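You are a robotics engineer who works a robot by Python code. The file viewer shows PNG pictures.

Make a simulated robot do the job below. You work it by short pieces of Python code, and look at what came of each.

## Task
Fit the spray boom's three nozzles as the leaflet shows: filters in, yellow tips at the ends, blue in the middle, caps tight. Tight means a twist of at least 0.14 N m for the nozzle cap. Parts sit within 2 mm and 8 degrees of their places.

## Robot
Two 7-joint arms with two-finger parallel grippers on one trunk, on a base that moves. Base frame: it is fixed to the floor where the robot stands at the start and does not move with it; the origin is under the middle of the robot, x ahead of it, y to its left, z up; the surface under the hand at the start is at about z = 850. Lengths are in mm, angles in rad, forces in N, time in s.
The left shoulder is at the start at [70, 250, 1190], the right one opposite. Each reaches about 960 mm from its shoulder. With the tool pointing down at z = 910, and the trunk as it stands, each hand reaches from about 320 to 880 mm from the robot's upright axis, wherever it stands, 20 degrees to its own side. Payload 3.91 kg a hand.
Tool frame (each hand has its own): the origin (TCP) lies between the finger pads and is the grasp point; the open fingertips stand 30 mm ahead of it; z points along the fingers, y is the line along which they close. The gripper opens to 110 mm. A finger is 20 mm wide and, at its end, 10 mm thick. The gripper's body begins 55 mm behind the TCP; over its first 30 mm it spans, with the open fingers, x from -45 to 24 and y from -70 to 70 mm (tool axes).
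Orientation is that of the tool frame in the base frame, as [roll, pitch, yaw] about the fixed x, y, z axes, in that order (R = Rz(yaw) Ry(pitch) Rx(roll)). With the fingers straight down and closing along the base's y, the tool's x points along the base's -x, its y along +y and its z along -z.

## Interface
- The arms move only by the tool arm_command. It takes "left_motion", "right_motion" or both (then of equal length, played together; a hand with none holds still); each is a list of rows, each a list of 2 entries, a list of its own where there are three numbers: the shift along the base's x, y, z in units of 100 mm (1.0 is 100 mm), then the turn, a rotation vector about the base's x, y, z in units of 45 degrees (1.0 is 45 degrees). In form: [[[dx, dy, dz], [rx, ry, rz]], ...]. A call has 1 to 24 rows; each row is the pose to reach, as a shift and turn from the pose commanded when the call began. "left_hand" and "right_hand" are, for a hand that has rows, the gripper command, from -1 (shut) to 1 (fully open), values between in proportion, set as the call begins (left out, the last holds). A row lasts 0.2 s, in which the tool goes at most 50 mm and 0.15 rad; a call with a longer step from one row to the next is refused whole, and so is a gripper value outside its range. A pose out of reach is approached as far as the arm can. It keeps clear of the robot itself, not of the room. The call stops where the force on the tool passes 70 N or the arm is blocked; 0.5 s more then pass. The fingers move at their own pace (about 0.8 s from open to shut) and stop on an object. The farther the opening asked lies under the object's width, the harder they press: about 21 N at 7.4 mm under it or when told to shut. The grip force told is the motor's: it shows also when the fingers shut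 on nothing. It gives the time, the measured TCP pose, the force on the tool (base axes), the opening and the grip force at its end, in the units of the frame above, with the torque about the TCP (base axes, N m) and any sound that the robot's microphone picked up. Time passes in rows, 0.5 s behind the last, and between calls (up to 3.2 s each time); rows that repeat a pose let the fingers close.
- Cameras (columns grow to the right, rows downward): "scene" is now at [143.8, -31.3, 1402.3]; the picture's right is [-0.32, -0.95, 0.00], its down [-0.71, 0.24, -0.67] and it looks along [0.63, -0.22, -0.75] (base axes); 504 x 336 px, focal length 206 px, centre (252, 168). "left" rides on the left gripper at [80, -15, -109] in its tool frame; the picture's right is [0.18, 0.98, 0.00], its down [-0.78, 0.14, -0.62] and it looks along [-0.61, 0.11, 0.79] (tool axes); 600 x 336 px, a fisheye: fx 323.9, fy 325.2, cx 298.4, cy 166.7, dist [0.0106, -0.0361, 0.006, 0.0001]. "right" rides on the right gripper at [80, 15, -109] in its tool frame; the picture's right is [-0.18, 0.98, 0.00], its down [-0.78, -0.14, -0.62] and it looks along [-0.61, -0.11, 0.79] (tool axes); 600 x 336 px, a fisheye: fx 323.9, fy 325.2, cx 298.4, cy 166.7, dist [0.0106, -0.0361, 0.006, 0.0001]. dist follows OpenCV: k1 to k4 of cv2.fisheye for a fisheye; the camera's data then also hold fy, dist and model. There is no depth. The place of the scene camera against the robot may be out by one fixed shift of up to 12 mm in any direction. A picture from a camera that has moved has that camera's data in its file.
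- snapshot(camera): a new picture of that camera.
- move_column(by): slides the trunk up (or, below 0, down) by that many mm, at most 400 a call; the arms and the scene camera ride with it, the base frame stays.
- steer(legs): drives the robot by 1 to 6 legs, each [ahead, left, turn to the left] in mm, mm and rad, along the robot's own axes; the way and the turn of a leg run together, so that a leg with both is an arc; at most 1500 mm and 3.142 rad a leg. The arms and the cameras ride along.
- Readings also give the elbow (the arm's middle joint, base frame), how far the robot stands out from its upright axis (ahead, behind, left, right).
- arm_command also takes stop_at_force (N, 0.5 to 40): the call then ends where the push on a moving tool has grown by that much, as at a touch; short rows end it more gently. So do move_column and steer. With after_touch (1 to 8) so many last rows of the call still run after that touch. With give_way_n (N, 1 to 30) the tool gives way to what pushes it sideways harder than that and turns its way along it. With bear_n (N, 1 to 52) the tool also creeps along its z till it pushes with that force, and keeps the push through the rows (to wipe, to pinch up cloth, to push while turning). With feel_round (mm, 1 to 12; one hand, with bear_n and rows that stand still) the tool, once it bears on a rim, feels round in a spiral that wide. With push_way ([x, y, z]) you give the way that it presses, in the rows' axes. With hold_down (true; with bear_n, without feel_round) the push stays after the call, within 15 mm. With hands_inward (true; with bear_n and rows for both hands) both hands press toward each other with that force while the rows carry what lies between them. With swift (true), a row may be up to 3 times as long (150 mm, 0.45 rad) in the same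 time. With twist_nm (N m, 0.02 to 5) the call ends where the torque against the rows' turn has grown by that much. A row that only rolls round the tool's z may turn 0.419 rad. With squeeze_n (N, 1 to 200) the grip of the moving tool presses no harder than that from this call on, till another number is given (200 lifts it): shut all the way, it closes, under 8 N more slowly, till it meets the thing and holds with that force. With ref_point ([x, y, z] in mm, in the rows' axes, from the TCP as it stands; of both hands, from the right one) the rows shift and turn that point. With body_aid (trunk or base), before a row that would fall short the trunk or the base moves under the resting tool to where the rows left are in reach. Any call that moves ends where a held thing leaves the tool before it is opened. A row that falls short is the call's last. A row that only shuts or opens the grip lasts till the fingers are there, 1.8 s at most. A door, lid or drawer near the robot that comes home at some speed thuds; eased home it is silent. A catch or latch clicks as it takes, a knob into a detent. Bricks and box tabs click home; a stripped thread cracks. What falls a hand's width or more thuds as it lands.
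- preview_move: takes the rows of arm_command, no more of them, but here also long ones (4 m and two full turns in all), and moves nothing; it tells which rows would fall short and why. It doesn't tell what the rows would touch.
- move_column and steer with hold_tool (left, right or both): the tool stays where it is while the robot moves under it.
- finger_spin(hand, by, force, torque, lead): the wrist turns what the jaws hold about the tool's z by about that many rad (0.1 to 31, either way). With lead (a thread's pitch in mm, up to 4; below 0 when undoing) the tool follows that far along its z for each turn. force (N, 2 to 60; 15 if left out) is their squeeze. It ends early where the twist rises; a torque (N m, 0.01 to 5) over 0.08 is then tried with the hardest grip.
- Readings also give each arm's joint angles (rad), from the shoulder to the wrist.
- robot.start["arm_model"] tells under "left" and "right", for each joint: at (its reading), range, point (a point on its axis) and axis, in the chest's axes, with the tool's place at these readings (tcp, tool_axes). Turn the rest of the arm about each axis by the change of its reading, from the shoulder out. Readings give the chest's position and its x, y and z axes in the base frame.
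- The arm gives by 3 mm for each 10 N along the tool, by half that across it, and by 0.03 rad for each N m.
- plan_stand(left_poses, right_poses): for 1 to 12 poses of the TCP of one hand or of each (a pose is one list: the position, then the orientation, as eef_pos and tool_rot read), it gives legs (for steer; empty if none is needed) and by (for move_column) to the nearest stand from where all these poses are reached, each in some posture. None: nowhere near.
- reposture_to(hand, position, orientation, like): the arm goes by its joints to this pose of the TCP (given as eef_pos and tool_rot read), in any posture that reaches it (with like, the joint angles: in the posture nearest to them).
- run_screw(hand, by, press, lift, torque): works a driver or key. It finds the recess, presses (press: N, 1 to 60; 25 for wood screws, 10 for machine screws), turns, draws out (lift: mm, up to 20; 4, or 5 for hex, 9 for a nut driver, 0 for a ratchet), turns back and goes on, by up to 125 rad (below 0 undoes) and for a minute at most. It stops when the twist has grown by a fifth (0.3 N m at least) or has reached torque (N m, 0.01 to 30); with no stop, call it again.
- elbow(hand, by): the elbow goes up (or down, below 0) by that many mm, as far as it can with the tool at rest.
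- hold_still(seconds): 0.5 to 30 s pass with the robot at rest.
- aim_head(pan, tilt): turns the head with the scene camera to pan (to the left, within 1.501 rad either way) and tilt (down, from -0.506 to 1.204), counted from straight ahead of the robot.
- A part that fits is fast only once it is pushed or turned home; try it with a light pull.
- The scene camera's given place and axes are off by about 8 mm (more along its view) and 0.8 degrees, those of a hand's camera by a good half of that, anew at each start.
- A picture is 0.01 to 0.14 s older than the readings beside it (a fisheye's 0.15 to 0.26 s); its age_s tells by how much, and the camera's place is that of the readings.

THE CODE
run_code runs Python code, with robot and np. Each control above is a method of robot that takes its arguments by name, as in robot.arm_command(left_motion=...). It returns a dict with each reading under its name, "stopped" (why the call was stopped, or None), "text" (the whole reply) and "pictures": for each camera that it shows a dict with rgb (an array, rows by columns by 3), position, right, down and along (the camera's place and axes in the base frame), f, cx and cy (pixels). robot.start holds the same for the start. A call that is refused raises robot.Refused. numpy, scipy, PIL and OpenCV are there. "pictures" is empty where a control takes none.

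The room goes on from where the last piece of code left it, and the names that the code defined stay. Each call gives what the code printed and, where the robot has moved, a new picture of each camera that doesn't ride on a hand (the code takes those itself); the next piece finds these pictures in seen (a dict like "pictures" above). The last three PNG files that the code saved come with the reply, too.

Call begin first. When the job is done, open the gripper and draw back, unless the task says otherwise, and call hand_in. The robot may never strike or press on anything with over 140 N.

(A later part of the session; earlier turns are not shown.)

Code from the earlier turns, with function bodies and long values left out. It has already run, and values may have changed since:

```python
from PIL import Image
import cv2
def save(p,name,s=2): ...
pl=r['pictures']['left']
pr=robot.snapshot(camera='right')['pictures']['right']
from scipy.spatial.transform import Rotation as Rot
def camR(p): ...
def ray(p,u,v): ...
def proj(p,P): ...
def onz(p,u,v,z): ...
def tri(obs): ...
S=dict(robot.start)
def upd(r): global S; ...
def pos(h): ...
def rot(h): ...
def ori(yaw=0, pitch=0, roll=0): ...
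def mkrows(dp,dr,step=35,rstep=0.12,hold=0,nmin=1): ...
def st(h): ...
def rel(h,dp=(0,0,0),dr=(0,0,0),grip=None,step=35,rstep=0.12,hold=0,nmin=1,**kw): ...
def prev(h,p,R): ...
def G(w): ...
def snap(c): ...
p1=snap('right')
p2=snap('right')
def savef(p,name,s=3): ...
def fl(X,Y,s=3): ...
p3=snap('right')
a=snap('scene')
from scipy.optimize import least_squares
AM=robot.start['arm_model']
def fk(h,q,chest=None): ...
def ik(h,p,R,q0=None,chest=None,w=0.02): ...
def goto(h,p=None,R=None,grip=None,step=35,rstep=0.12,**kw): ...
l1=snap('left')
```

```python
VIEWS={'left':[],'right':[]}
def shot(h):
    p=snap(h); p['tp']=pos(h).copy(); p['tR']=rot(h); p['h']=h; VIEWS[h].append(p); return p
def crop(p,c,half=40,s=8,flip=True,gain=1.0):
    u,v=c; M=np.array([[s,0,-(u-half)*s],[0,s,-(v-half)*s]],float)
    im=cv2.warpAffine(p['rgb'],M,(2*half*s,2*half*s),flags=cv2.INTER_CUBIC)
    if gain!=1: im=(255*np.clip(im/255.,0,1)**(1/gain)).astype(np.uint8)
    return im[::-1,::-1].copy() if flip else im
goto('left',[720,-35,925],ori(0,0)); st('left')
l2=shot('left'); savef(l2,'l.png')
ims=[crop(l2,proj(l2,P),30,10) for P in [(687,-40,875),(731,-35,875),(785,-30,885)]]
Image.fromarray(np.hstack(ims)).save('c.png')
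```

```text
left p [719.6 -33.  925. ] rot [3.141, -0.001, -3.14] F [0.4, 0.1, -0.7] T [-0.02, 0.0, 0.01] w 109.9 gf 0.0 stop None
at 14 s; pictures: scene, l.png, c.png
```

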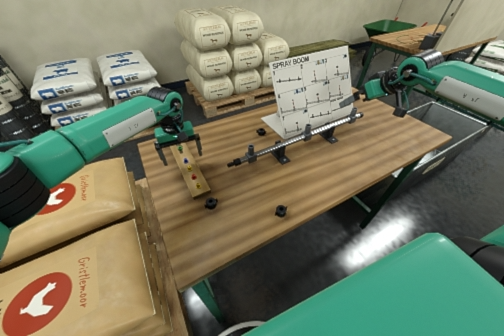

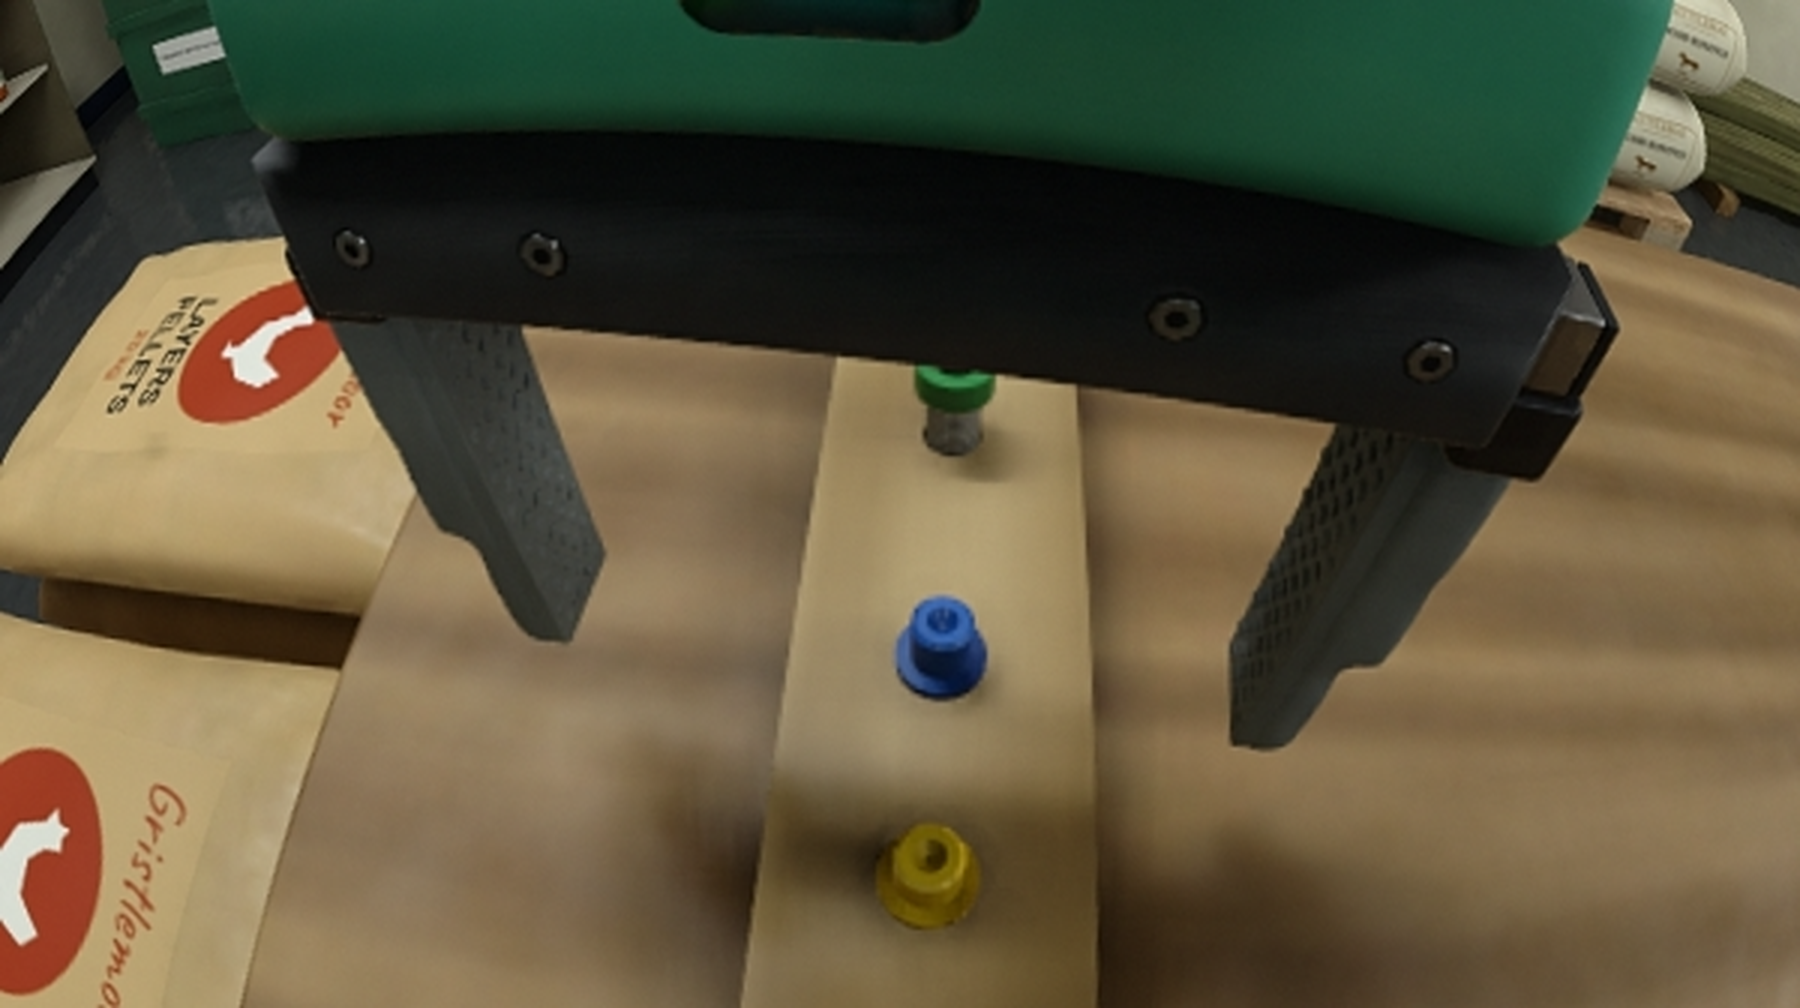

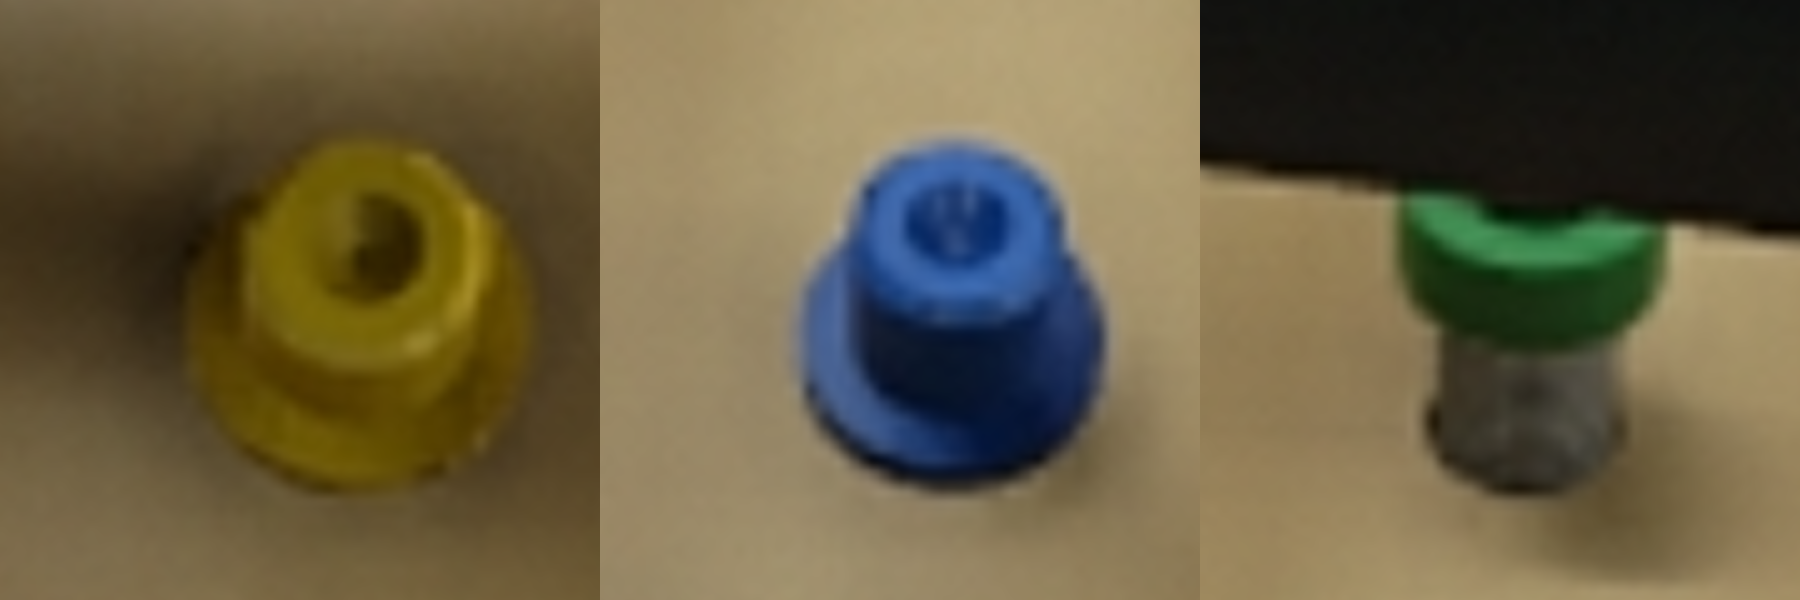

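```python
def cam_in_tool(p): 
    Rt=p['tR'].as_matrix(); return Rt.T@(p['position']-p['tp']), Rt.T@camR(p)
print(cam_in_tool(l2))
CT={'left':cam_in_tool(l2)}
def viewpose(h,T,R,d,uv=(300,100)):
    c,Rc=CT[h]; fake=dict(right=Rc[:,0],down=Rc[:,1],along=Rc[:,2],f=323.9,fy=325.2,cx=298.4,cy=166.7,model='fisheye',dist=l2['dist'])
    pt=c+d*ray(fake,*uv)
    return np.array(T)-R.apply(pt)
T=(665,-42,878)
plan=[(0,0,240,(300,90)),(-40,0,230,(300,90)),(-40,20,260,(280,80)),(0,25,250,(300,80)),(45,20,250,(300,90)),(45,0,230,(300,100)),(90,0,230,(300,90)),(130,0,230,(300,100)),(170,0,240,(300,90)),(170,-15,300,(300,110)),(90,-10,320,(250,120)),(0,0,330,(340,130))]
q=np.array(S['left_joint angles'])
for y,pi,d,uv in plan:
    R=ori(y,pi); P=viewpose('left',T,R,d,uv); q,e1,e2=ik('left',P,R,q); print(y,pi,P,q,round(e1,1),round(e2,3))
```

```text
(array([  79.23,  -14.01, -108.43]), array([[ 0.18, -0.78, -0.61],
       [ 0.98,  0.14,  0.11],
       [ 0.  , -0.62,  0.79]]))
0 0 [646.46 -46.53 987.97] [ 1.53  0.13 -1.55  1.25 -1.61  1.57 -2.02] 0.0 0.0
-40 0 [651.5  -35.58 978.87] [ 1.52  0.15 -1.56  1.25 -1.61  1.56 -2.73] 0.0 0.0
-40 20 [621.76   8.48 993.53] [ 1.47  0.43 -1.5   1.7  -1.84  1.31 -2.56] 0.0 0.0
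0 25 [599.16 -46.04 982.07] [ 1.44  0.23 -1.52  1.7  -2.13  1.56 -1.68] 0.0 0.0
45 20 [624.93 -89.57 982.15] [ 1.42 -0.03 -1.45  1.3  -2.07  1.82 -1.1 ] 0.0 0.0
45 0 [653.8  -60.14 975.84] [ 1.35  0.06 -1.28  1.19 -1.88  1.74 -1.29] 0.0 0.0
90 0 [668.76 -56.47 978.87] [ 1.32  0.03 -1.21  1.13 -1.95  1.77 -0.56] 0.0 0.0
130 0 [682.09 -54.74 975.84] [ 1.3   0.   -1.14  1.07 -2.02  1.79  0.08] 0.0 0.0
170 0 [684.05 -40.76 987.97] [ 1.27  0.01 -1.05  1.09 -2.1   1.85  0.75] 0.0 0.0
170 -15 [ 683.59  -32.95 1044.42] [ 1.29  0.1  -1.04  1.34 -2.2   1.8   0.84] 0.0 0.0
90 -10 [ 631.83  -95.53 1056.33] [ 1.33  0.02 -1.05  1.27 -1.9   1.81 -0.44] 0.0 0.0
0 0 [ 583.39  -99.53 1048.7 ] [ 1.41  0.02 -1.23  1.37 -1.81  1.86 -1.85] 0.0 0.0
at 14 s; pictures: none, as the robot has not moved
```

```python
goto('left',[690,-40,990],ori(0,0))
for y,pi,d,uv in plan:
    R=ori(y,pi); P=viewpose('left',T,R,d,uv); goto('left',P,R,hold=1); p=shot('left'); c,Rc=cam_in_tool(p)
    print(y,pi,pos('left')-P,np.degrees((rot('left')*R.inv()).as_rotvec()),c,np.degrees(Rot.from_matrix(Rc@CT['left'][1].T).as_rotvec()))
V=VIEWS['left'][1:]
Image.fromarray(np.vstack([np.hstack([v['rgb'][::-1,::-1] for v in V[i:i+3]]) for i in range(0,12,3)])).save('c.png')
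```

```text
0 0 [-0.66  3.33 -1.57] [-0.03 -0.17  0.15] [  79.61  -15.66 -109.33] [-0.15  0.03  0.11]
-40 0 [ 1.6  -1.52 -0.17] [ 0.23  0.33 -0.31] [  82.2   -13.54 -110.92] [-0.13 -0.01 -0.06]
-40 20 [-1.16  0.12  0.87] [-0.13 -0.11  0.13] [  80.79  -13.63 -109.14] [-0.05 -0.05  0.12]
0 25 [-0.16  1.04  1.93] [ 0.13 -0.27 -0.14] [  80.18  -15.65 -107.88] [-0.1   0.07 -0.02]
45 20 [ 1.07 -0.63 -2.35] [-0.1   0.15  0.14] [  79.59  -15.25 -110.02] [-0.18  0.12  0.07]
45 0 [-1.3  -0.56 -0.14] [ 0.02 -0.06 -0.16] [  78.76  -14.15 -110.07] [-0.14  0.11  0.1 ]
90 0 [0.44 0.17 0.83] [ 0.29 -0.15  0.33] [  79.65  -16.62 -110.06] [-0.21  0.06  0.  ]
130 0 [ 0.21 -0.26 -0.54] [-0.01  0.11 -0.36] [  80.15  -15.67 -110.21] [-0.2   0.1   0.15]
170 0 [ 0.25 -0.14  0.23] [ 0.14 -0.37  0.26] [  80.71  -15.25 -110.76] [-0.23 -0.03  0.04]
170 -15 [-0.29  0.95 -0.42] [-0.22  0.2   0.02] [  80.97  -14.18 -109.17] [-0.07  0.12  0.1 ]
90 -10 [0.67 0.93 0.07] [-0.08  0.2  -0.33] [  80.56  -14.52 -108.52] [-0.01 -0.05  0.02]
0 0 [-1.19 -1.87 -0.7 ] [-0.43 -0.17  0.03] [  79.28  -14.69 -110.43] [-0.15  0.16  0.02]
at 37 s; pictures: scene, c.png
```

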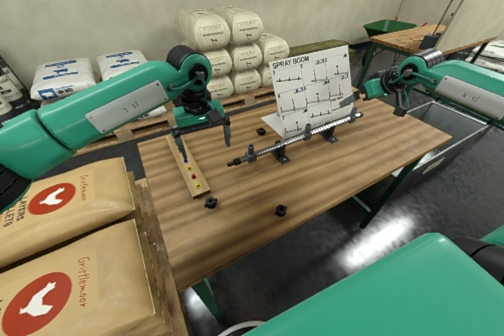

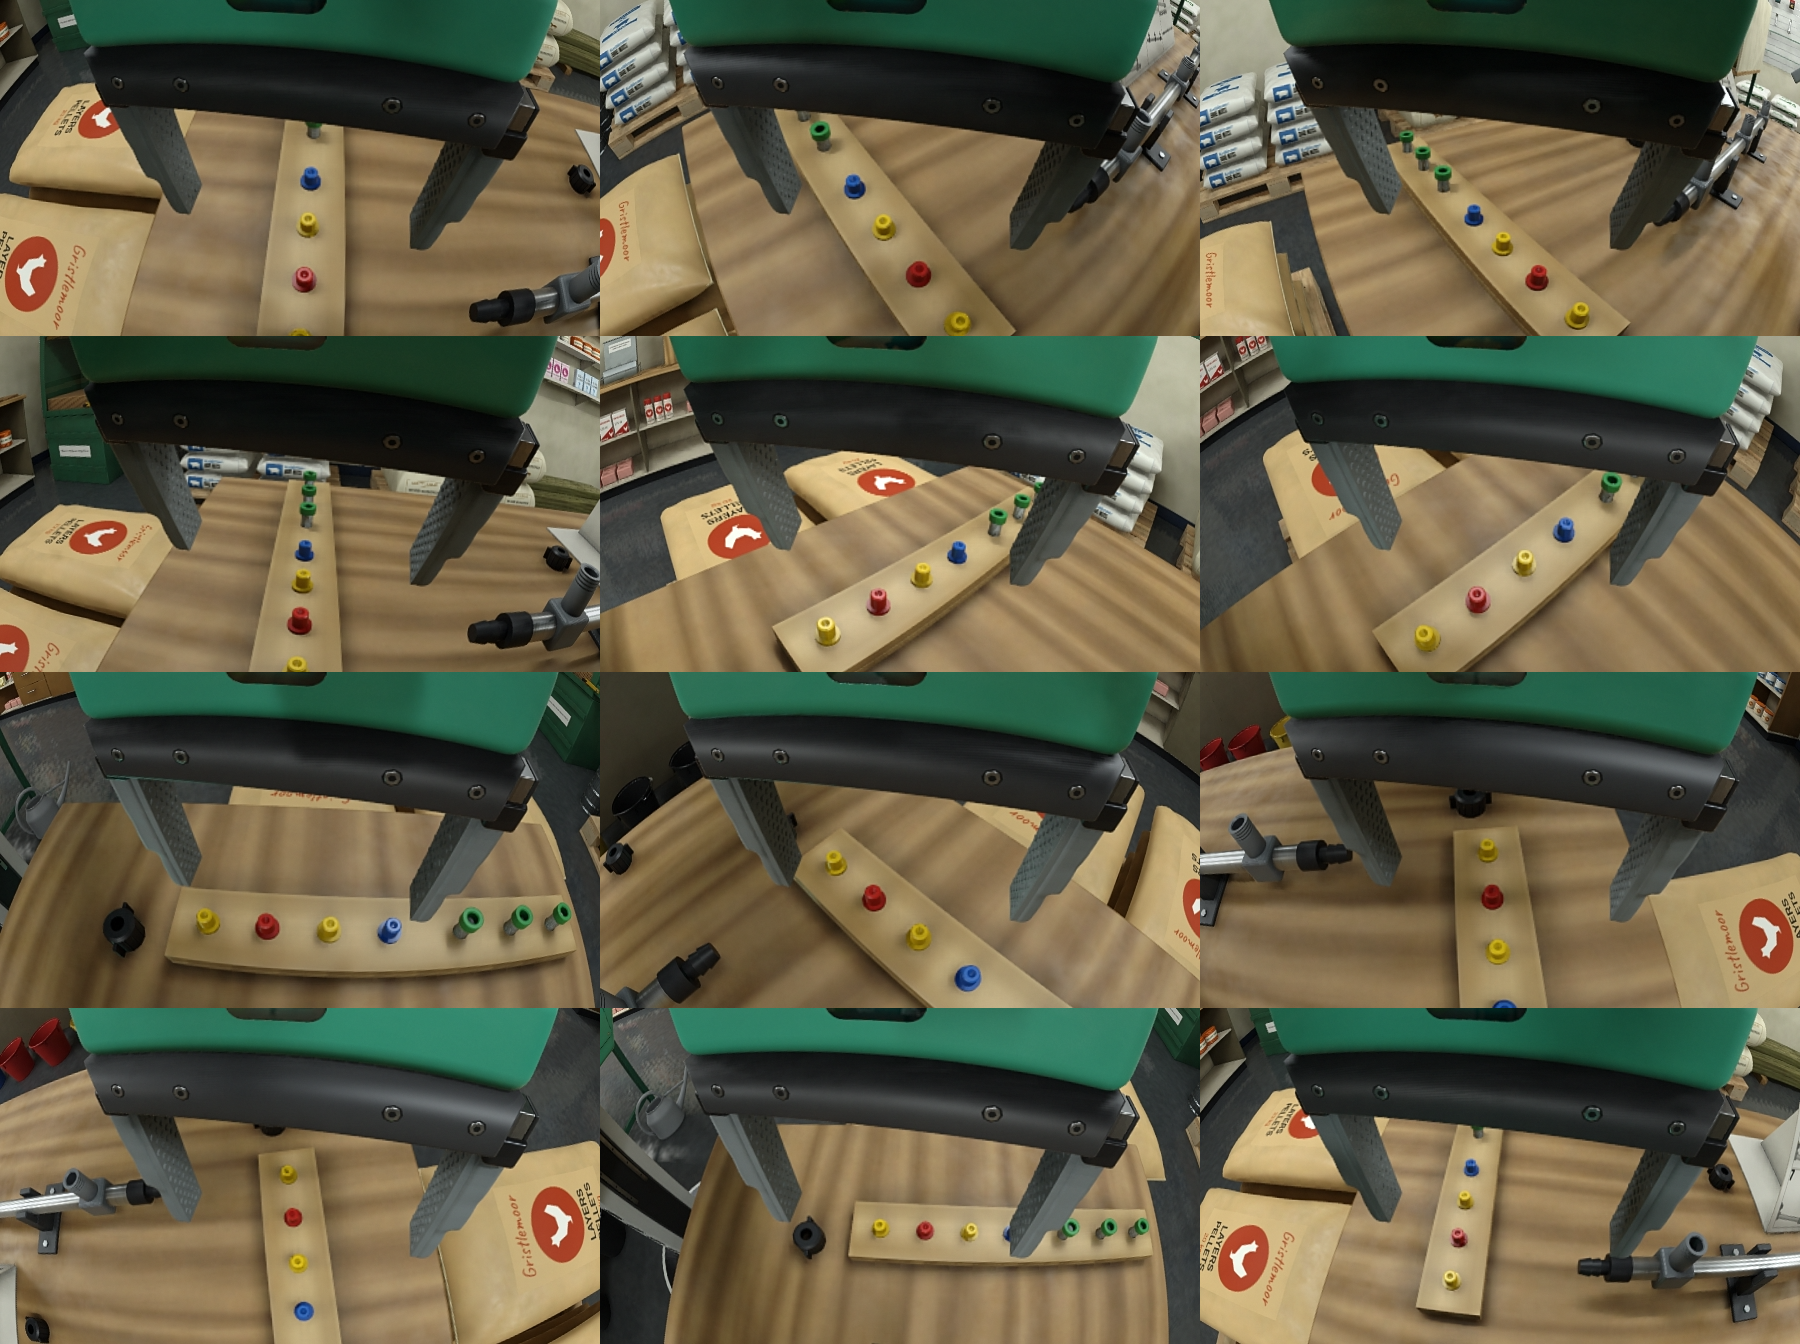

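```python
from scipy import ndimage as ndi
def score(rgb,col):
    f=rgb.astype(float); R,Gc,B=f[...,0],f[...,1],f[...,2]; s=R+Gc+B+15
    return {'red':(R-Gc)/s,'blue':(B-R)/s,'green':(Gc-R)/s,'yellow':(Gc-B)/s}[col]
ANG=np.linspace(0,2*np.pi,16,endpoint=False); ND=np.c_[np.cos(ANG),np.sin(ANG)]
def blob(p,c,col,half=26,s=4):
    u,v=int(round(c[0])),int(round(c[1]))
    if not(8<u<592 and 6<v<330): return None
    pad=np.pad(p['rgb'],((half,half),(half,half),(0,0)),mode='edge')
    sub=pad[v:v+2*half+1,u:u+2*half+1]
    sc=cv2.resize(score(sub,col),None,fx=s,fy=s,interpolation=cv2.INTER_CUBIC)
    yy,xx=np.mgrid[:sc.shape[0],:sc.shape[1]]; rr=np.hypot(xx-sc.shape[1]/2,yy-sc.shape[0]/2)/s
    bg=np.median(sc[(rr>17)&(rr<24)]); fg=np.percentile(sc[rr<12],85)
    if fg-bg<0.08: return None
    m=sc>bg+0.42*(fg-bg); lab,n=ndi.label(m)
    k=np.argmax([((lab==i)&(rr<12)).sum() for i in range(1,n+1)])+1
    m=lab==k; pts=np.c_[(xx[m]+.5)/s-.5+u-half,(yy[m]+.5)/s-.5+v-half]
    if pts[:,1].min()<1 or pts[:,1].max()>334 or rr[m].max()>half-1: return None
    return (pts@ND.T).max(0)
OBJ={'y1':('yellow',(598,-49)),'red':('red',(643,-45)),'y2':('yellow',(688,-41)),'blue':('blue',(733,-37)),'f1':('green',(783,-32)),'f2':('green',(828,-28)),'f3':('green',(873,-24))}
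V=VIEWS['left']
# rough centres
obs=[]
tiles=[]
for i,p in enumerate(V):
    row=[]
    for n,(col,xy) in OBJ.items():
        c=proj(p,(*xy,895 if col=='green' else 875)); b=blob(p,c,col)
        im=crop(p,c,24,3,flip=False)
        if b is not None:
            obs.append((i,n,b))
            for a in range(16):
                M=np.array([ND[a],ND[(a+1)%16]]); x=np.linalg.solve(M,[b[a],b[(a+1)%16]]); cv2.circle(im,tuple(np.round((x-c+24)*3).astype(int).tolist()),1,(255,255,255),-1)
        row.append(im)
    tiles.append(np.vstack(row))
Image.fromarray(np.hstack(tiles)).save('c.png')
```

```text
at 37 s; pictures: c.png
```

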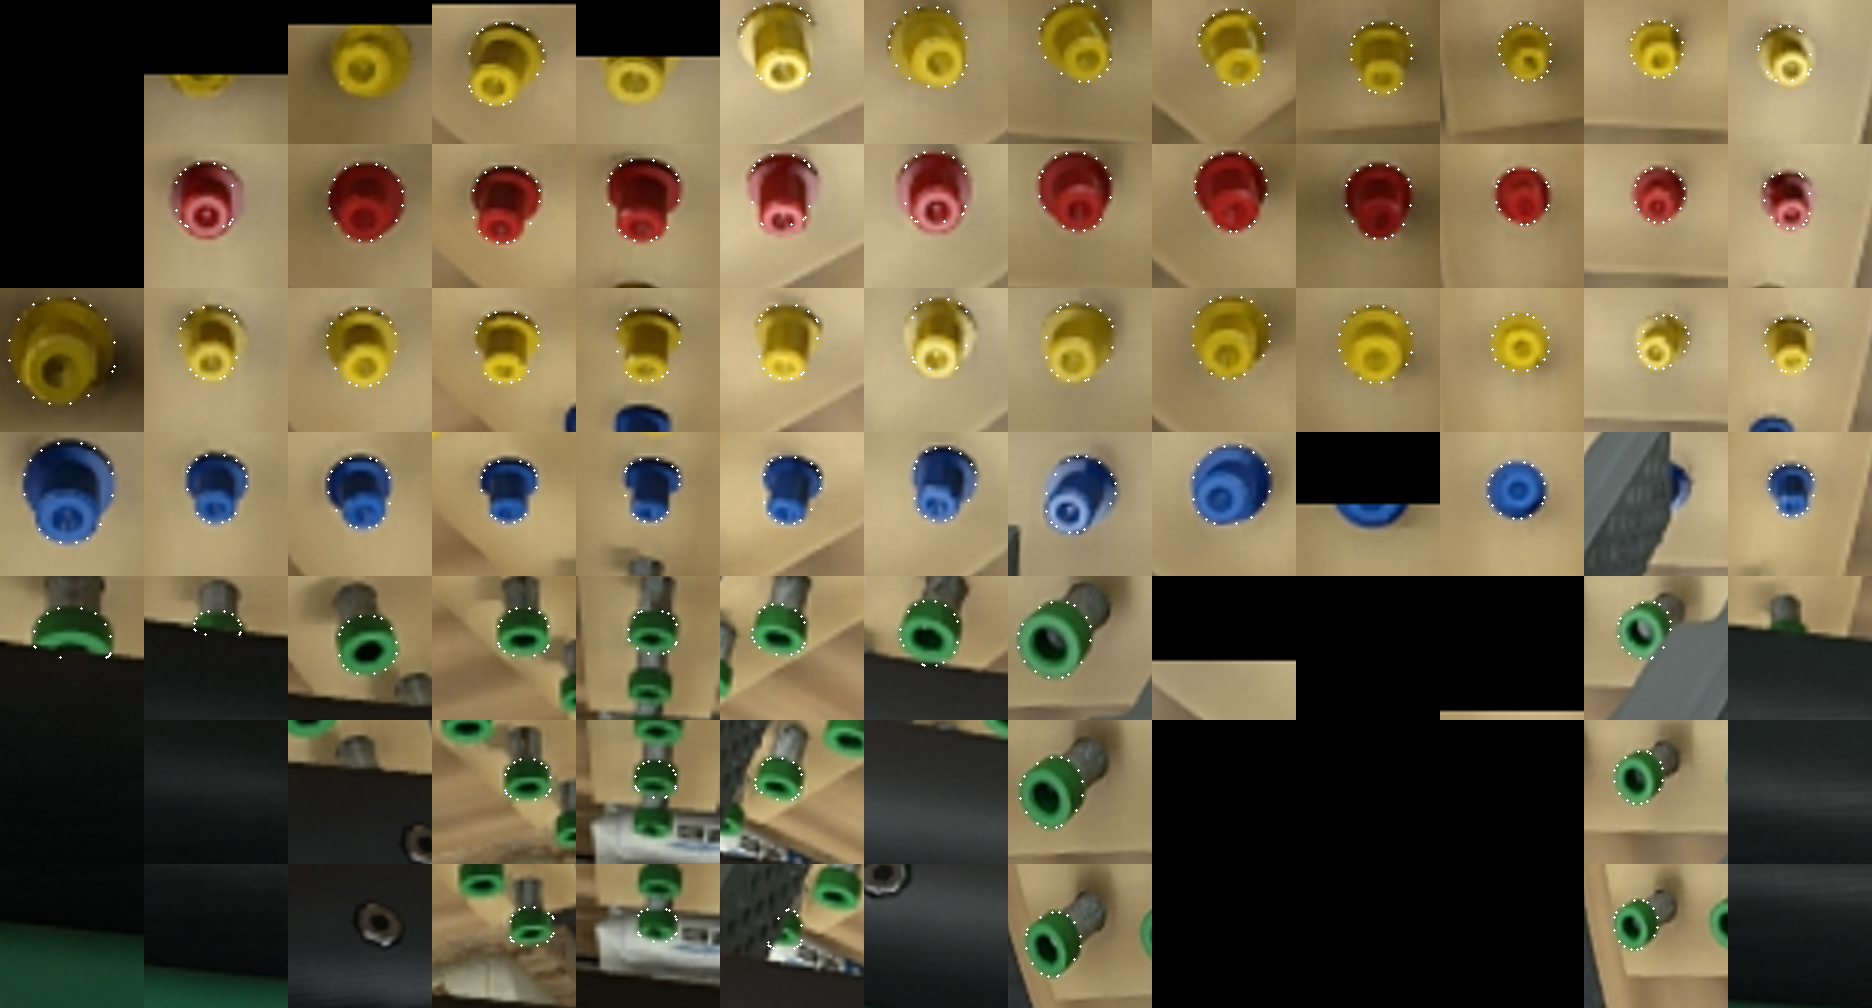

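```python
bad={(0,'f1'),(1,'f1'),(5,'f3'),(11,'f1'),(4,'f3')}
obs=[o for o in obs if (o[0],o[1]) not in bad]
def nomcam(h):
    cs=[cam_in_tool(p) for p in VIEWS[h]]
    return np.array([80,-15 if h=='left' else 15,-109.]), Rot.from_matrix([c[1] for c in cs]).mean().as_matrix()
NOM={'left':nomcam('left')}
def toolpose(p,w=0.5):
    c,Rc=NOM[p['h']]
    R1=Rot.from_matrix(camR(p)@Rc.T); 
    R=Rot.from_rotvec((p['tR']*R1.inv()).as_rotvec()*w)*R1
    t1=p['position']-R1.apply(c)
    return t1*(1-w)+p['tp']*w,R
def corr(p,he,w=0.5,d=None):
    c,Rc=NOM[p['h']]; t,R=toolpose(p,w)
    if d is not None: t=t+d[:3]; R=Rot.from_rotvec(d[3:]/1000)*R
    M=R.as_matrix()@Rot.from_rotvec(he[3:6]/1000).as_matrix()@Rc
    o=dict(p); o['position']=t+R.apply(c+he[:3]); o['right'],o['down'],o['along']=M.T; o['t']=t;o['R']=R
    return o
TH=np.linspace(0,2*np.pi,48,endpoint=False); CIR=np.c_[np.cos(TH),np.sin(TH),0*TH]
def circ(c,r): return np.array(c,float)+r*CIR
names=list(OBJ)
def model(n,xy,sh):
    if n[0]=='f': return np.vstack([circ((*xy,sh[5]),sh[7]),circ((*xy,sh[6]),sh[7])])
    return np.vstack([circ((*xy,sh[0]),sh[3]),circ((*xy,sh[0]+2),sh[3]),circ((*xy,sh[1]),sh[4])])
def resid(x,w):
    he=x[:6]; sh=x[6:14]; xy=x[14:28].reshape(7,2); cams=[corr(p,he,w) for p in V]; r=[]
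    for i,n,b in obs:
        r.append((proj(cams[i],model(n,xy[names.index(n)],sh))@ND.T).max(0)-b)
    return np.concatenate(r)
x0=np.r_[np.zeros(6),[865,882,0,8.5,5.5,890,895,8],np.array([OBJ[n][1] for n in names]).ravel()]
for w in [0,0.25,0.5,0.75,1]:
    o=least_squares(resid,x0,args=(w,),loss='soft_l1',f_scale=0.5); print(w,np.sqrt(np.mean(o.fun**2)),o.x[:6],o.x[6:14]); print(o.x[14:])
```

```text
0 1.2731095423163672 [  3.54  -0.1   -4.44   0.19 -13.85   4.01] [ 866.2   879.73 -638.91    8.89    6.05  883.03  891.63    8.43]
[597.33 -52.58 643.24 -47.29 689.15 -42.47 735.49 -37.65 796.51 -30.63 847.44 -24.74 898.15 -18.23]
0.25 1.2417646138297402 [  3.38  -0.1   -5.38   0.26 -12.27   3.47] [866.4  880.06 123.21   8.89   6.05 883.2  891.76   8.47]
[597.06 -52.74 643.09 -47.35 689.05 -42.5  735.4  -37.69 796.55 -30.55 847.54 -24.61 898.28 -18.12]
0.5 1.2346674184780566 [  3.25  -0.15  -6.22   0.14 -10.72   2.87] [866.49 880.3  -20.1    8.9    6.02 883.28 891.81   8.5 ]
[596.79 -52.9  642.93 -47.45 688.96 -42.58 735.32 -37.71 796.6  -30.47 847.65 -24.46 898.39 -17.98]
0.75 1.2531175072144143 [ 3.16 -0.24 -7.   -0.15 -9.23  2.17] [866.51 880.42 -81.01   8.92   6.01 883.29 891.81   8.53]
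[596.54 -53.07 642.77 -47.56 688.89 -42.68 735.26 -37.74 796.66 -30.41 847.78 -24.29 898.52 -17.8 ]
1 1.297465867941443 [ 3.08 -0.41 -7.89 -0.68 -7.6   1.55] [866.51 880.49 -46.61   8.93   6.01 883.25 891.78   8.55]
[596.27 -53.25 642.61 -47.68 688.8  -42.78 735.22 -37.77 796.76 -30.38 848.   -24.12 898.77 -17.62]
at 37 s; pictures: none, as the robot has not moved
```

```python
def resid2(x):
    he=x[:6]; sh=x[6:14]; xy=x[14:28].reshape(7,2); D=x[28:].reshape(-1,6)
    cams=[corr(p,he,0.5,D[i]) for i,p in enumerate(V)]; r=[]
    for i,n,b in obs:
        r.append(((proj(cams[i],model(n,xy[names.index(n)],sh))@ND.T).max(0)-b)/0.8)
    r.append((D/np.array([.5,.5,.5,1.5,1.5,1.5])).ravel()); r.append(he/np.array([3,3,3,6,6,6])); r.append([sh[2]])
    return np.concatenate(r)
o=least_squares(resid2,np.r_[x0,np.zeros(6*len(V))],max_nfev=20)
n=len(obs)*16; print(np.sqrt(np.mean(o.fun[:n]**2))*.8,o.x[:6],o.x[6:14]); print(o.x[14:28].reshape(7,2)); D=o.x[28:].reshape(-1,6)
cov=np.linalg.inv(o.jac.T@o.jac); print(np.sqrt(np.diag(cov))[:28])
for i,p in enumerate(V): print(D[i], toolpose(p,1)[0]-toolpose(p,0)[0])
```

```text
0.6271192795195375 [ 1.01 -0.26 -2.84 -2.31 -8.62  4.67] [866.8  880.07  -0.     8.66   6.04 883.8  892.2    8.34]
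[[597.81 -52.31]
 [643.24 -47.43]
 [688.62 -42.68]
 [734.23 -37.81]
 [793.71 -31.79]
 [843.57 -25.95]
 [893.38 -20.23]]
[0.63 0.5  1.27 1.46 1.93 3.09 0.94 0.94 1.   0.06 0.13 0.99 0.98 0.12 0.35 0.31 0.22 0.21 0.22 0.19 0.37 0.26 0.65 0.43 0.85 0.58 1.09 0.73]
[-0.46  0.5  -0.56  0.34 -0.2  -0.01] [-0.85 -0.83  0.54]
[ 0.53  0.09  0.32  0.09  0.23 -1.32] [-0.44  0.7  -0.37]
[-0.21 -0.15  0.15 -1.29  2.27  9.97] [ 0.55 -2.6  -2.01]
[ 0.16 -0.66 -0.53 -0.07 -0.51 -3.41] [-0.23 -1.28 -0.03]
[-0.45 -1.   -0.21 -0.74 -0.67 -1.57] [-0.27  0.6   1.14]
[-0.7   0.5   0.42  0.4   1.53 -0.75] [-0.09  0.16 -0.98]
[ 1.19  0.01  1.15  0.2  -1.99  1.45] [-0.23 -1.38 -0.99]
[  0.04  -0.56  -0.93  -0.46   5.3  -11.1 ] [-1.38 -0.32 -1.07]
[ 0.03  0.23 -0.19  0.27  0.18 -0.83] [-0.66 -0.25 -1.15]
[ 0.16 -0.17 -0.45 -0.2  -0.32  0.01] [-0.55  0.07 -1.9 ]
[-0.24  0.27  0.23  0.36  0.5  -0.88] [-0.91  0.82 -0.33]
[-0.08 -0.32  0.53 -0.46 -1.85  4.68] [0.31 0.43 0.29]
[0.04 1.25 0.08 2.02 0.09 3.78] [-0.49 -0.41 -1.27]
at 37 s; pictures: none, as the robot has not moved
```

```python
def corr(p,he,w=0.5,d=None):
    c,Rc=NOM[p['h']]; t,R=toolpose(p,w)
    if d is not None: t=t+d[:3]; R=Rot.from_rotvec(d[3:]/1000)*R
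    M=R.as_matrix()@Rot.from_rotvec(he[3:6]/1000).as_matrix()@Rc
    o=dict(p); o['position']=t+R.apply(c+he[:3]); o['right'],o['down'],o['along']=M.T; o['t']=t;o['R']=R
    if len(he)>6:
        o['f']=p['f']*(1+he[6]/100); o['fy']=p['fy']*(1+he[7]/100); o['cx']=p['cx']+he[8]; o['cy']=p['cy']+he[9]; o['dist']=p['dist']+np.array([he[10]/100,0,0,0])
    return o
def showres(fun):
    for k,(i,n,b) in enumerate(obs):
        r=fun[k*16:k*16+16]; c=ND.T@r/8
        if np.linalg.norm(c)>0.9: print(i,n,c,r.mean().round(2))
showres(o.fun*.8)
def resid3(x):
    he=np.r_[x[:6],x[-5:]]; sh=x[6:14]; xy=x[14:28].reshape(7,2); D=x[28:-5].reshape(-1,6)
    cams=[corr(p,he,0.5,D[i]) for i,p in enumerate(V)]; r=[]
    for i,n,b in obs:
        r.append(((proj(cams[i],model(n,xy[names.index(n)],sh))@ND.T).max(0)-b)/0.8)
    r.append((D/np.array([.5,.5,.5,1.5,1.5,1.5])).ravel()); r.append(he/np.array([3,3,3,6,6,6,3,3,3,3,3])); r.append([sh[2],(he[6]-he[7])/.2])
    return np.concatenate(r)
o3=least_squares(resid3,np.r_[o.x,np.zeros(5)],max_nfev=20)
print(o.cost,o3.cost,np.sqrt(np.mean(o3.fun[:n]**2))*.8,o3.x[:6],o3.x[-5:],o3.x[6:14]); print(o3.x[14:28].reshape(7,2)); print(o3.x[28:-5].reshape(-1,6)); showres(o3.fun*.8)
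```

```text
2 red [-1.49  0.98] -0.14
2 f1 [ 1.53 -0.87] 0.1
7 y1 [-0.18  0.93] -0.58
386.4828840879068 370.388362341946 0.6183517110496987 [-1.48  0.04  0.26  0.3  -9.18  7.34] [-3.45 -3.23 -1.29 -1.29 -0.29] [866.61 880.05   0.     8.83   6.22 883.33 892.12   8.64]
[[596.47 -52.41]
 [642.84 -47.42]
 [689.09 -42.6 ]
 [735.63 -37.68]
 [797.49 -31.44]
 [850.07 -25.52]
 [903.62 -19.77]]
[[ -0.15   0.63  -0.09   0.4   -0.48   0.02]
 [  0.51   0.19   0.36   0.21   0.2   -1.24]
 [ -0.24  -0.14   0.12  -1.2    2.18   9.42]
 [  0.3   -0.5   -0.4    0.15  -1.51  -4.05]
 [ -0.35  -0.95  -0.1   -0.68  -0.83  -1.78]
 [ -0.74   0.54   0.38   0.43   1.44   0.09]
 [  1.1   -0.02   1.13   0.16  -2.03   2.1 ]
 [  0.1   -0.49  -0.77  -0.34   4.61 -10.52]
 [  0.24   0.26  -0.19   0.29   0.04  -1.35]
 [  0.21  -0.05  -0.43  -0.07  -0.32  -0.06]
 [ -0.16   0.4    0.07   0.59   0.28  -0.88]
 [ -0.7   -0.44   0.16  -0.84  -0.44   5.03]
 [ -0.11   0.56  -0.25   0.74   0.73   3.16]]
2 red [-1.42  0.9 ] -0.12
2 f1 [ 1.46 -0.84] 0.16
7 y1 [-0.33  1.03] -0.58
at 37 s; pictures: none, as the robot has not moved
```

```python
def shot(h,wait=0.8):
    if wait: upd(robot.hold_still(seconds=wait))
    p=snap(h); p['tp']=pos(h).copy(); p['tR']=rot(h); p['h']=h; p['q']=np.array(S[h+'_joint angles']); p['w']=S[h+'_grip_width']; VIEWS[h].append(p); return p
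HE={'left':o.x[:6].copy()}
prev('right',[480,-560,1150],ori(-30,20))
goto('right',[480,-560,1150],ori(-30,20)); st('right'); print(S['right_joint angles'])
goto('left',[560,50,1100],ori(0,0)); st('left')
upd(robot.aim_head(pan=-1.45,tilt=0.75)); a=snap('scene'); save(a,'s.png',2)
b=shot('right'); savef(b,'r.png',2)
upd(robot.aim_head(pan=-0.2,tilt=0.8))
```

```text
every row is in reach
right p [ 480.8 -560.6 1150.5] rot [-3.137, 0.353, 2.617] F [-0.2, 0.6, 0.3] T [-0.01, -0.01, -0.01] w 109.9 gf 0.1 stop None
[-0.501, 1.593, 0.869, 1.95, -1.702, 1.689, -2.26]
left p [ 560.6   49.6 1100.5] rot [-3.142, 0.002, -3.141] F [-0.2, -0.2, -0.2] T [0.01, 0.03, 0.02] w 109.9 gf 0.0 stop None
at 44 s; pictures: scene, s.png, r.png
```

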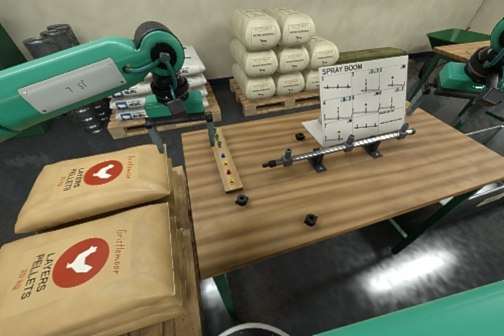

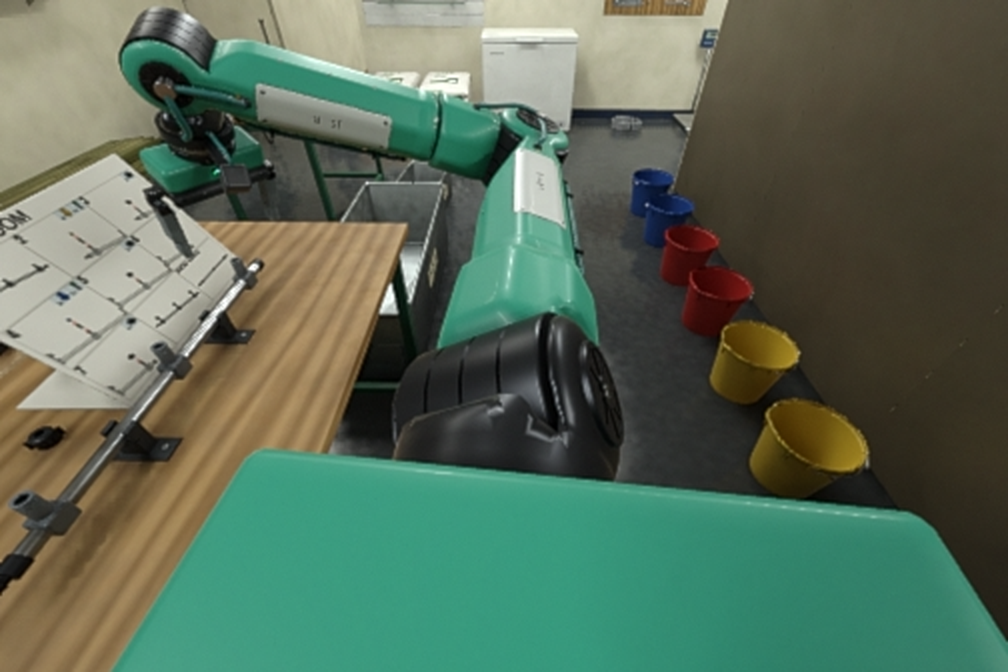

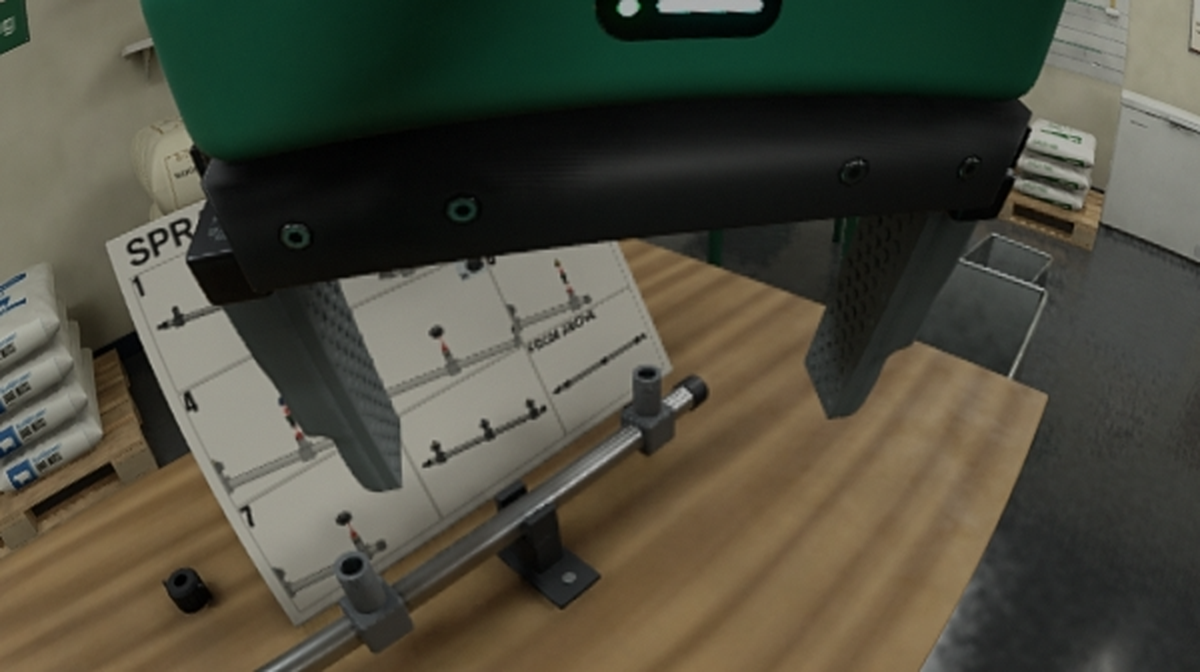

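```python
r=upd(robot.steer(legs=[[0,-250,0],[55,0,0]])); print(r['text'])
upd(robot.aim_head(pan=-0.1,tilt=0.8))
```

```text
time_s: 47.1
left_eef_pos: [614.1, -196.7, 1102.3]
left_tool_rot: [3.139, 0.0, -3.137]
left_force: [-0.7, 0.2, 0.5]
left_ft_torque: [-0.01, 0.0, 0.0]
left_grip_width: 109.9
left_grip_force: 0.0
left_joint angles: [1.637, 0.426, -1.407, 1.721, -1.485, 1.751, -1.831]
left_elbow: [493.5, 151.2, 1224.1]
right_eef_pos: [536.5, -807.4, 1150.5]
right_tool_rot: [-3.139, 0.347, 2.624]
right_force: [-0.6, 0.0, 0.4]
right_ft_torque: [-0.01, -0.02, 0.03]
right_grip_width: 109.9
right_grip_force: 0.0
right_joint angles: [-0.508, 1.587, 0.864, 1.951, -1.703, 1.681, -2.265]
right_elbow: [150.0, -897.1, 1211.4]
trunk travel left (down, up): [-632.0, 308.0]
robot x, y, heading: [56.1, -249.1, 0.008]
stands out: [607.0, 290.0, 466.0, 720.0]
chest position: [58.9, -249.2, 1196.7]
chest axes: [[1.0, 0.0037, -0.0029], [-0.0037, 1.0, 0.0015], [0.003, -0.0015, 1.0]]
head pan, tilt: [-0.199, 0.799]
at 48 s; pictures: scene
```

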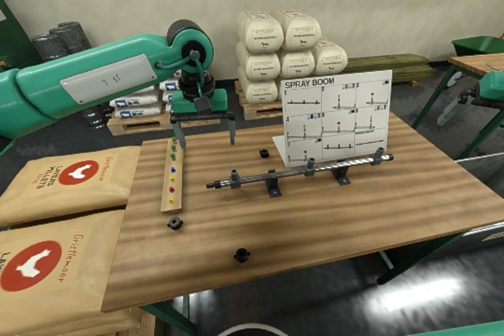

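```python
i0=len(VIEWS['left'])
T=(735,-38,878)
plan=[(0,0,240,(300,70)),(-30,0,230,(300,70)),(-30,25,260,(280,80)),(0,30,270,(300,80)),(45,20,250,(300,90)),(45,0,230,(300,100)),(85,0,230,(300,60)),(85,20,270,(300,60)),(130,0,230,(300,100)),(175,0,240,(300,90)),(175,0,330,(300,130)),(85,0,330,(300,40)),(0,0,330,(300,50))]
q=np.array(S['left_joint angles']); ok=True
for y,pi,d,uv in plan:
    R=ori(y,pi); P=viewpose('left',T,R,d,uv); q,e1,e2=ik('left',P,R,q); print(y,pi,P,q,round(e1,1),round(e2,3)); ok&=e1<1
if ok:
  goto('left',[660,-40,1080],ori(0,0))
  for y,pi,d,uv in plan:
    R=ori(y,pi); P=viewpose('left',T,R,d,uv); goto('left',P,R); p=shot('left',1.0)
  V=VIEWS['left'][i0:]
  Image.fromarray(np.vstack([np.hstack([v['rgb'][::-1,::-1] for v in V[i:i+3]]) for i in range(0,12,3)])).save('c.png')
```

```text
0 0 [729.83 -40.09 993.66] [ 1.5   0.61 -1.5   1.43 -1.63  1.59 -2.33] 0.0 0.0
-30 0 [732.86 -38.4  984.33] [ 1.5   0.61 -1.51  1.42 -1.63  1.58 -2.86] 0.0 0.0
-30 25 [675.15   9.11 987.38] [ 1.39  0.98 -1.43  1.89 -1.84  1.18 -2.74] 0.0 0.0
0 30 [644.54 -43.48 988.11] [ 1.34  0.86 -1.41  2.06 -2.2   1.43 -1.93] 0.0 0.0
45 20 [694.93 -85.57 982.15] [ 1.35  0.54 -1.36  1.68 -2.09  1.79 -1.3 ] 0.0 0.0
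45 0 [723.8  -56.14 975.84] [ 1.3   0.56 -1.22  1.45 -1.83  1.73 -1.53] 0.0 0.0
85 0 [735.65 -33.17 986.75] [ 1.29  0.57 -1.16  1.41 -1.85  1.77 -0.9 ] 0.0 0.0
85 20 [ 732.66  -95.7  1012.93] [ 1.43  0.37 -1.36  1.36 -1.97  1.96 -0.76] 0.0 0.0
130 0 [752.09 -50.74 975.84] [ 1.27  0.5  -1.15  1.33 -1.9   1.77 -0.14] 0.0 0.0
175 0 [753.86 -35.1  987.97] [ 1.25  0.51 -1.06  1.33 -1.94  1.82  0.61] 0.0 0.0
175 0 [ 826.62  -28.03 1050.83] [ 1.42  0.36 -1.07  0.94 -1.95  1.84  0.41] 0.0 0.0
85 0 [ 737.19  -46.66 1087.26] [ 1.43  0.52 -1.12  1.38 -1.78  1.92 -0.87] 0.0 0.0
0 0 [ 717.01  -42.68 1084.37] [ 1.44  0.58 -1.17  1.46 -1.72  1.89 -2.3 ] 0.0 0.0
at 87 s; pictures: scene, c.png
```

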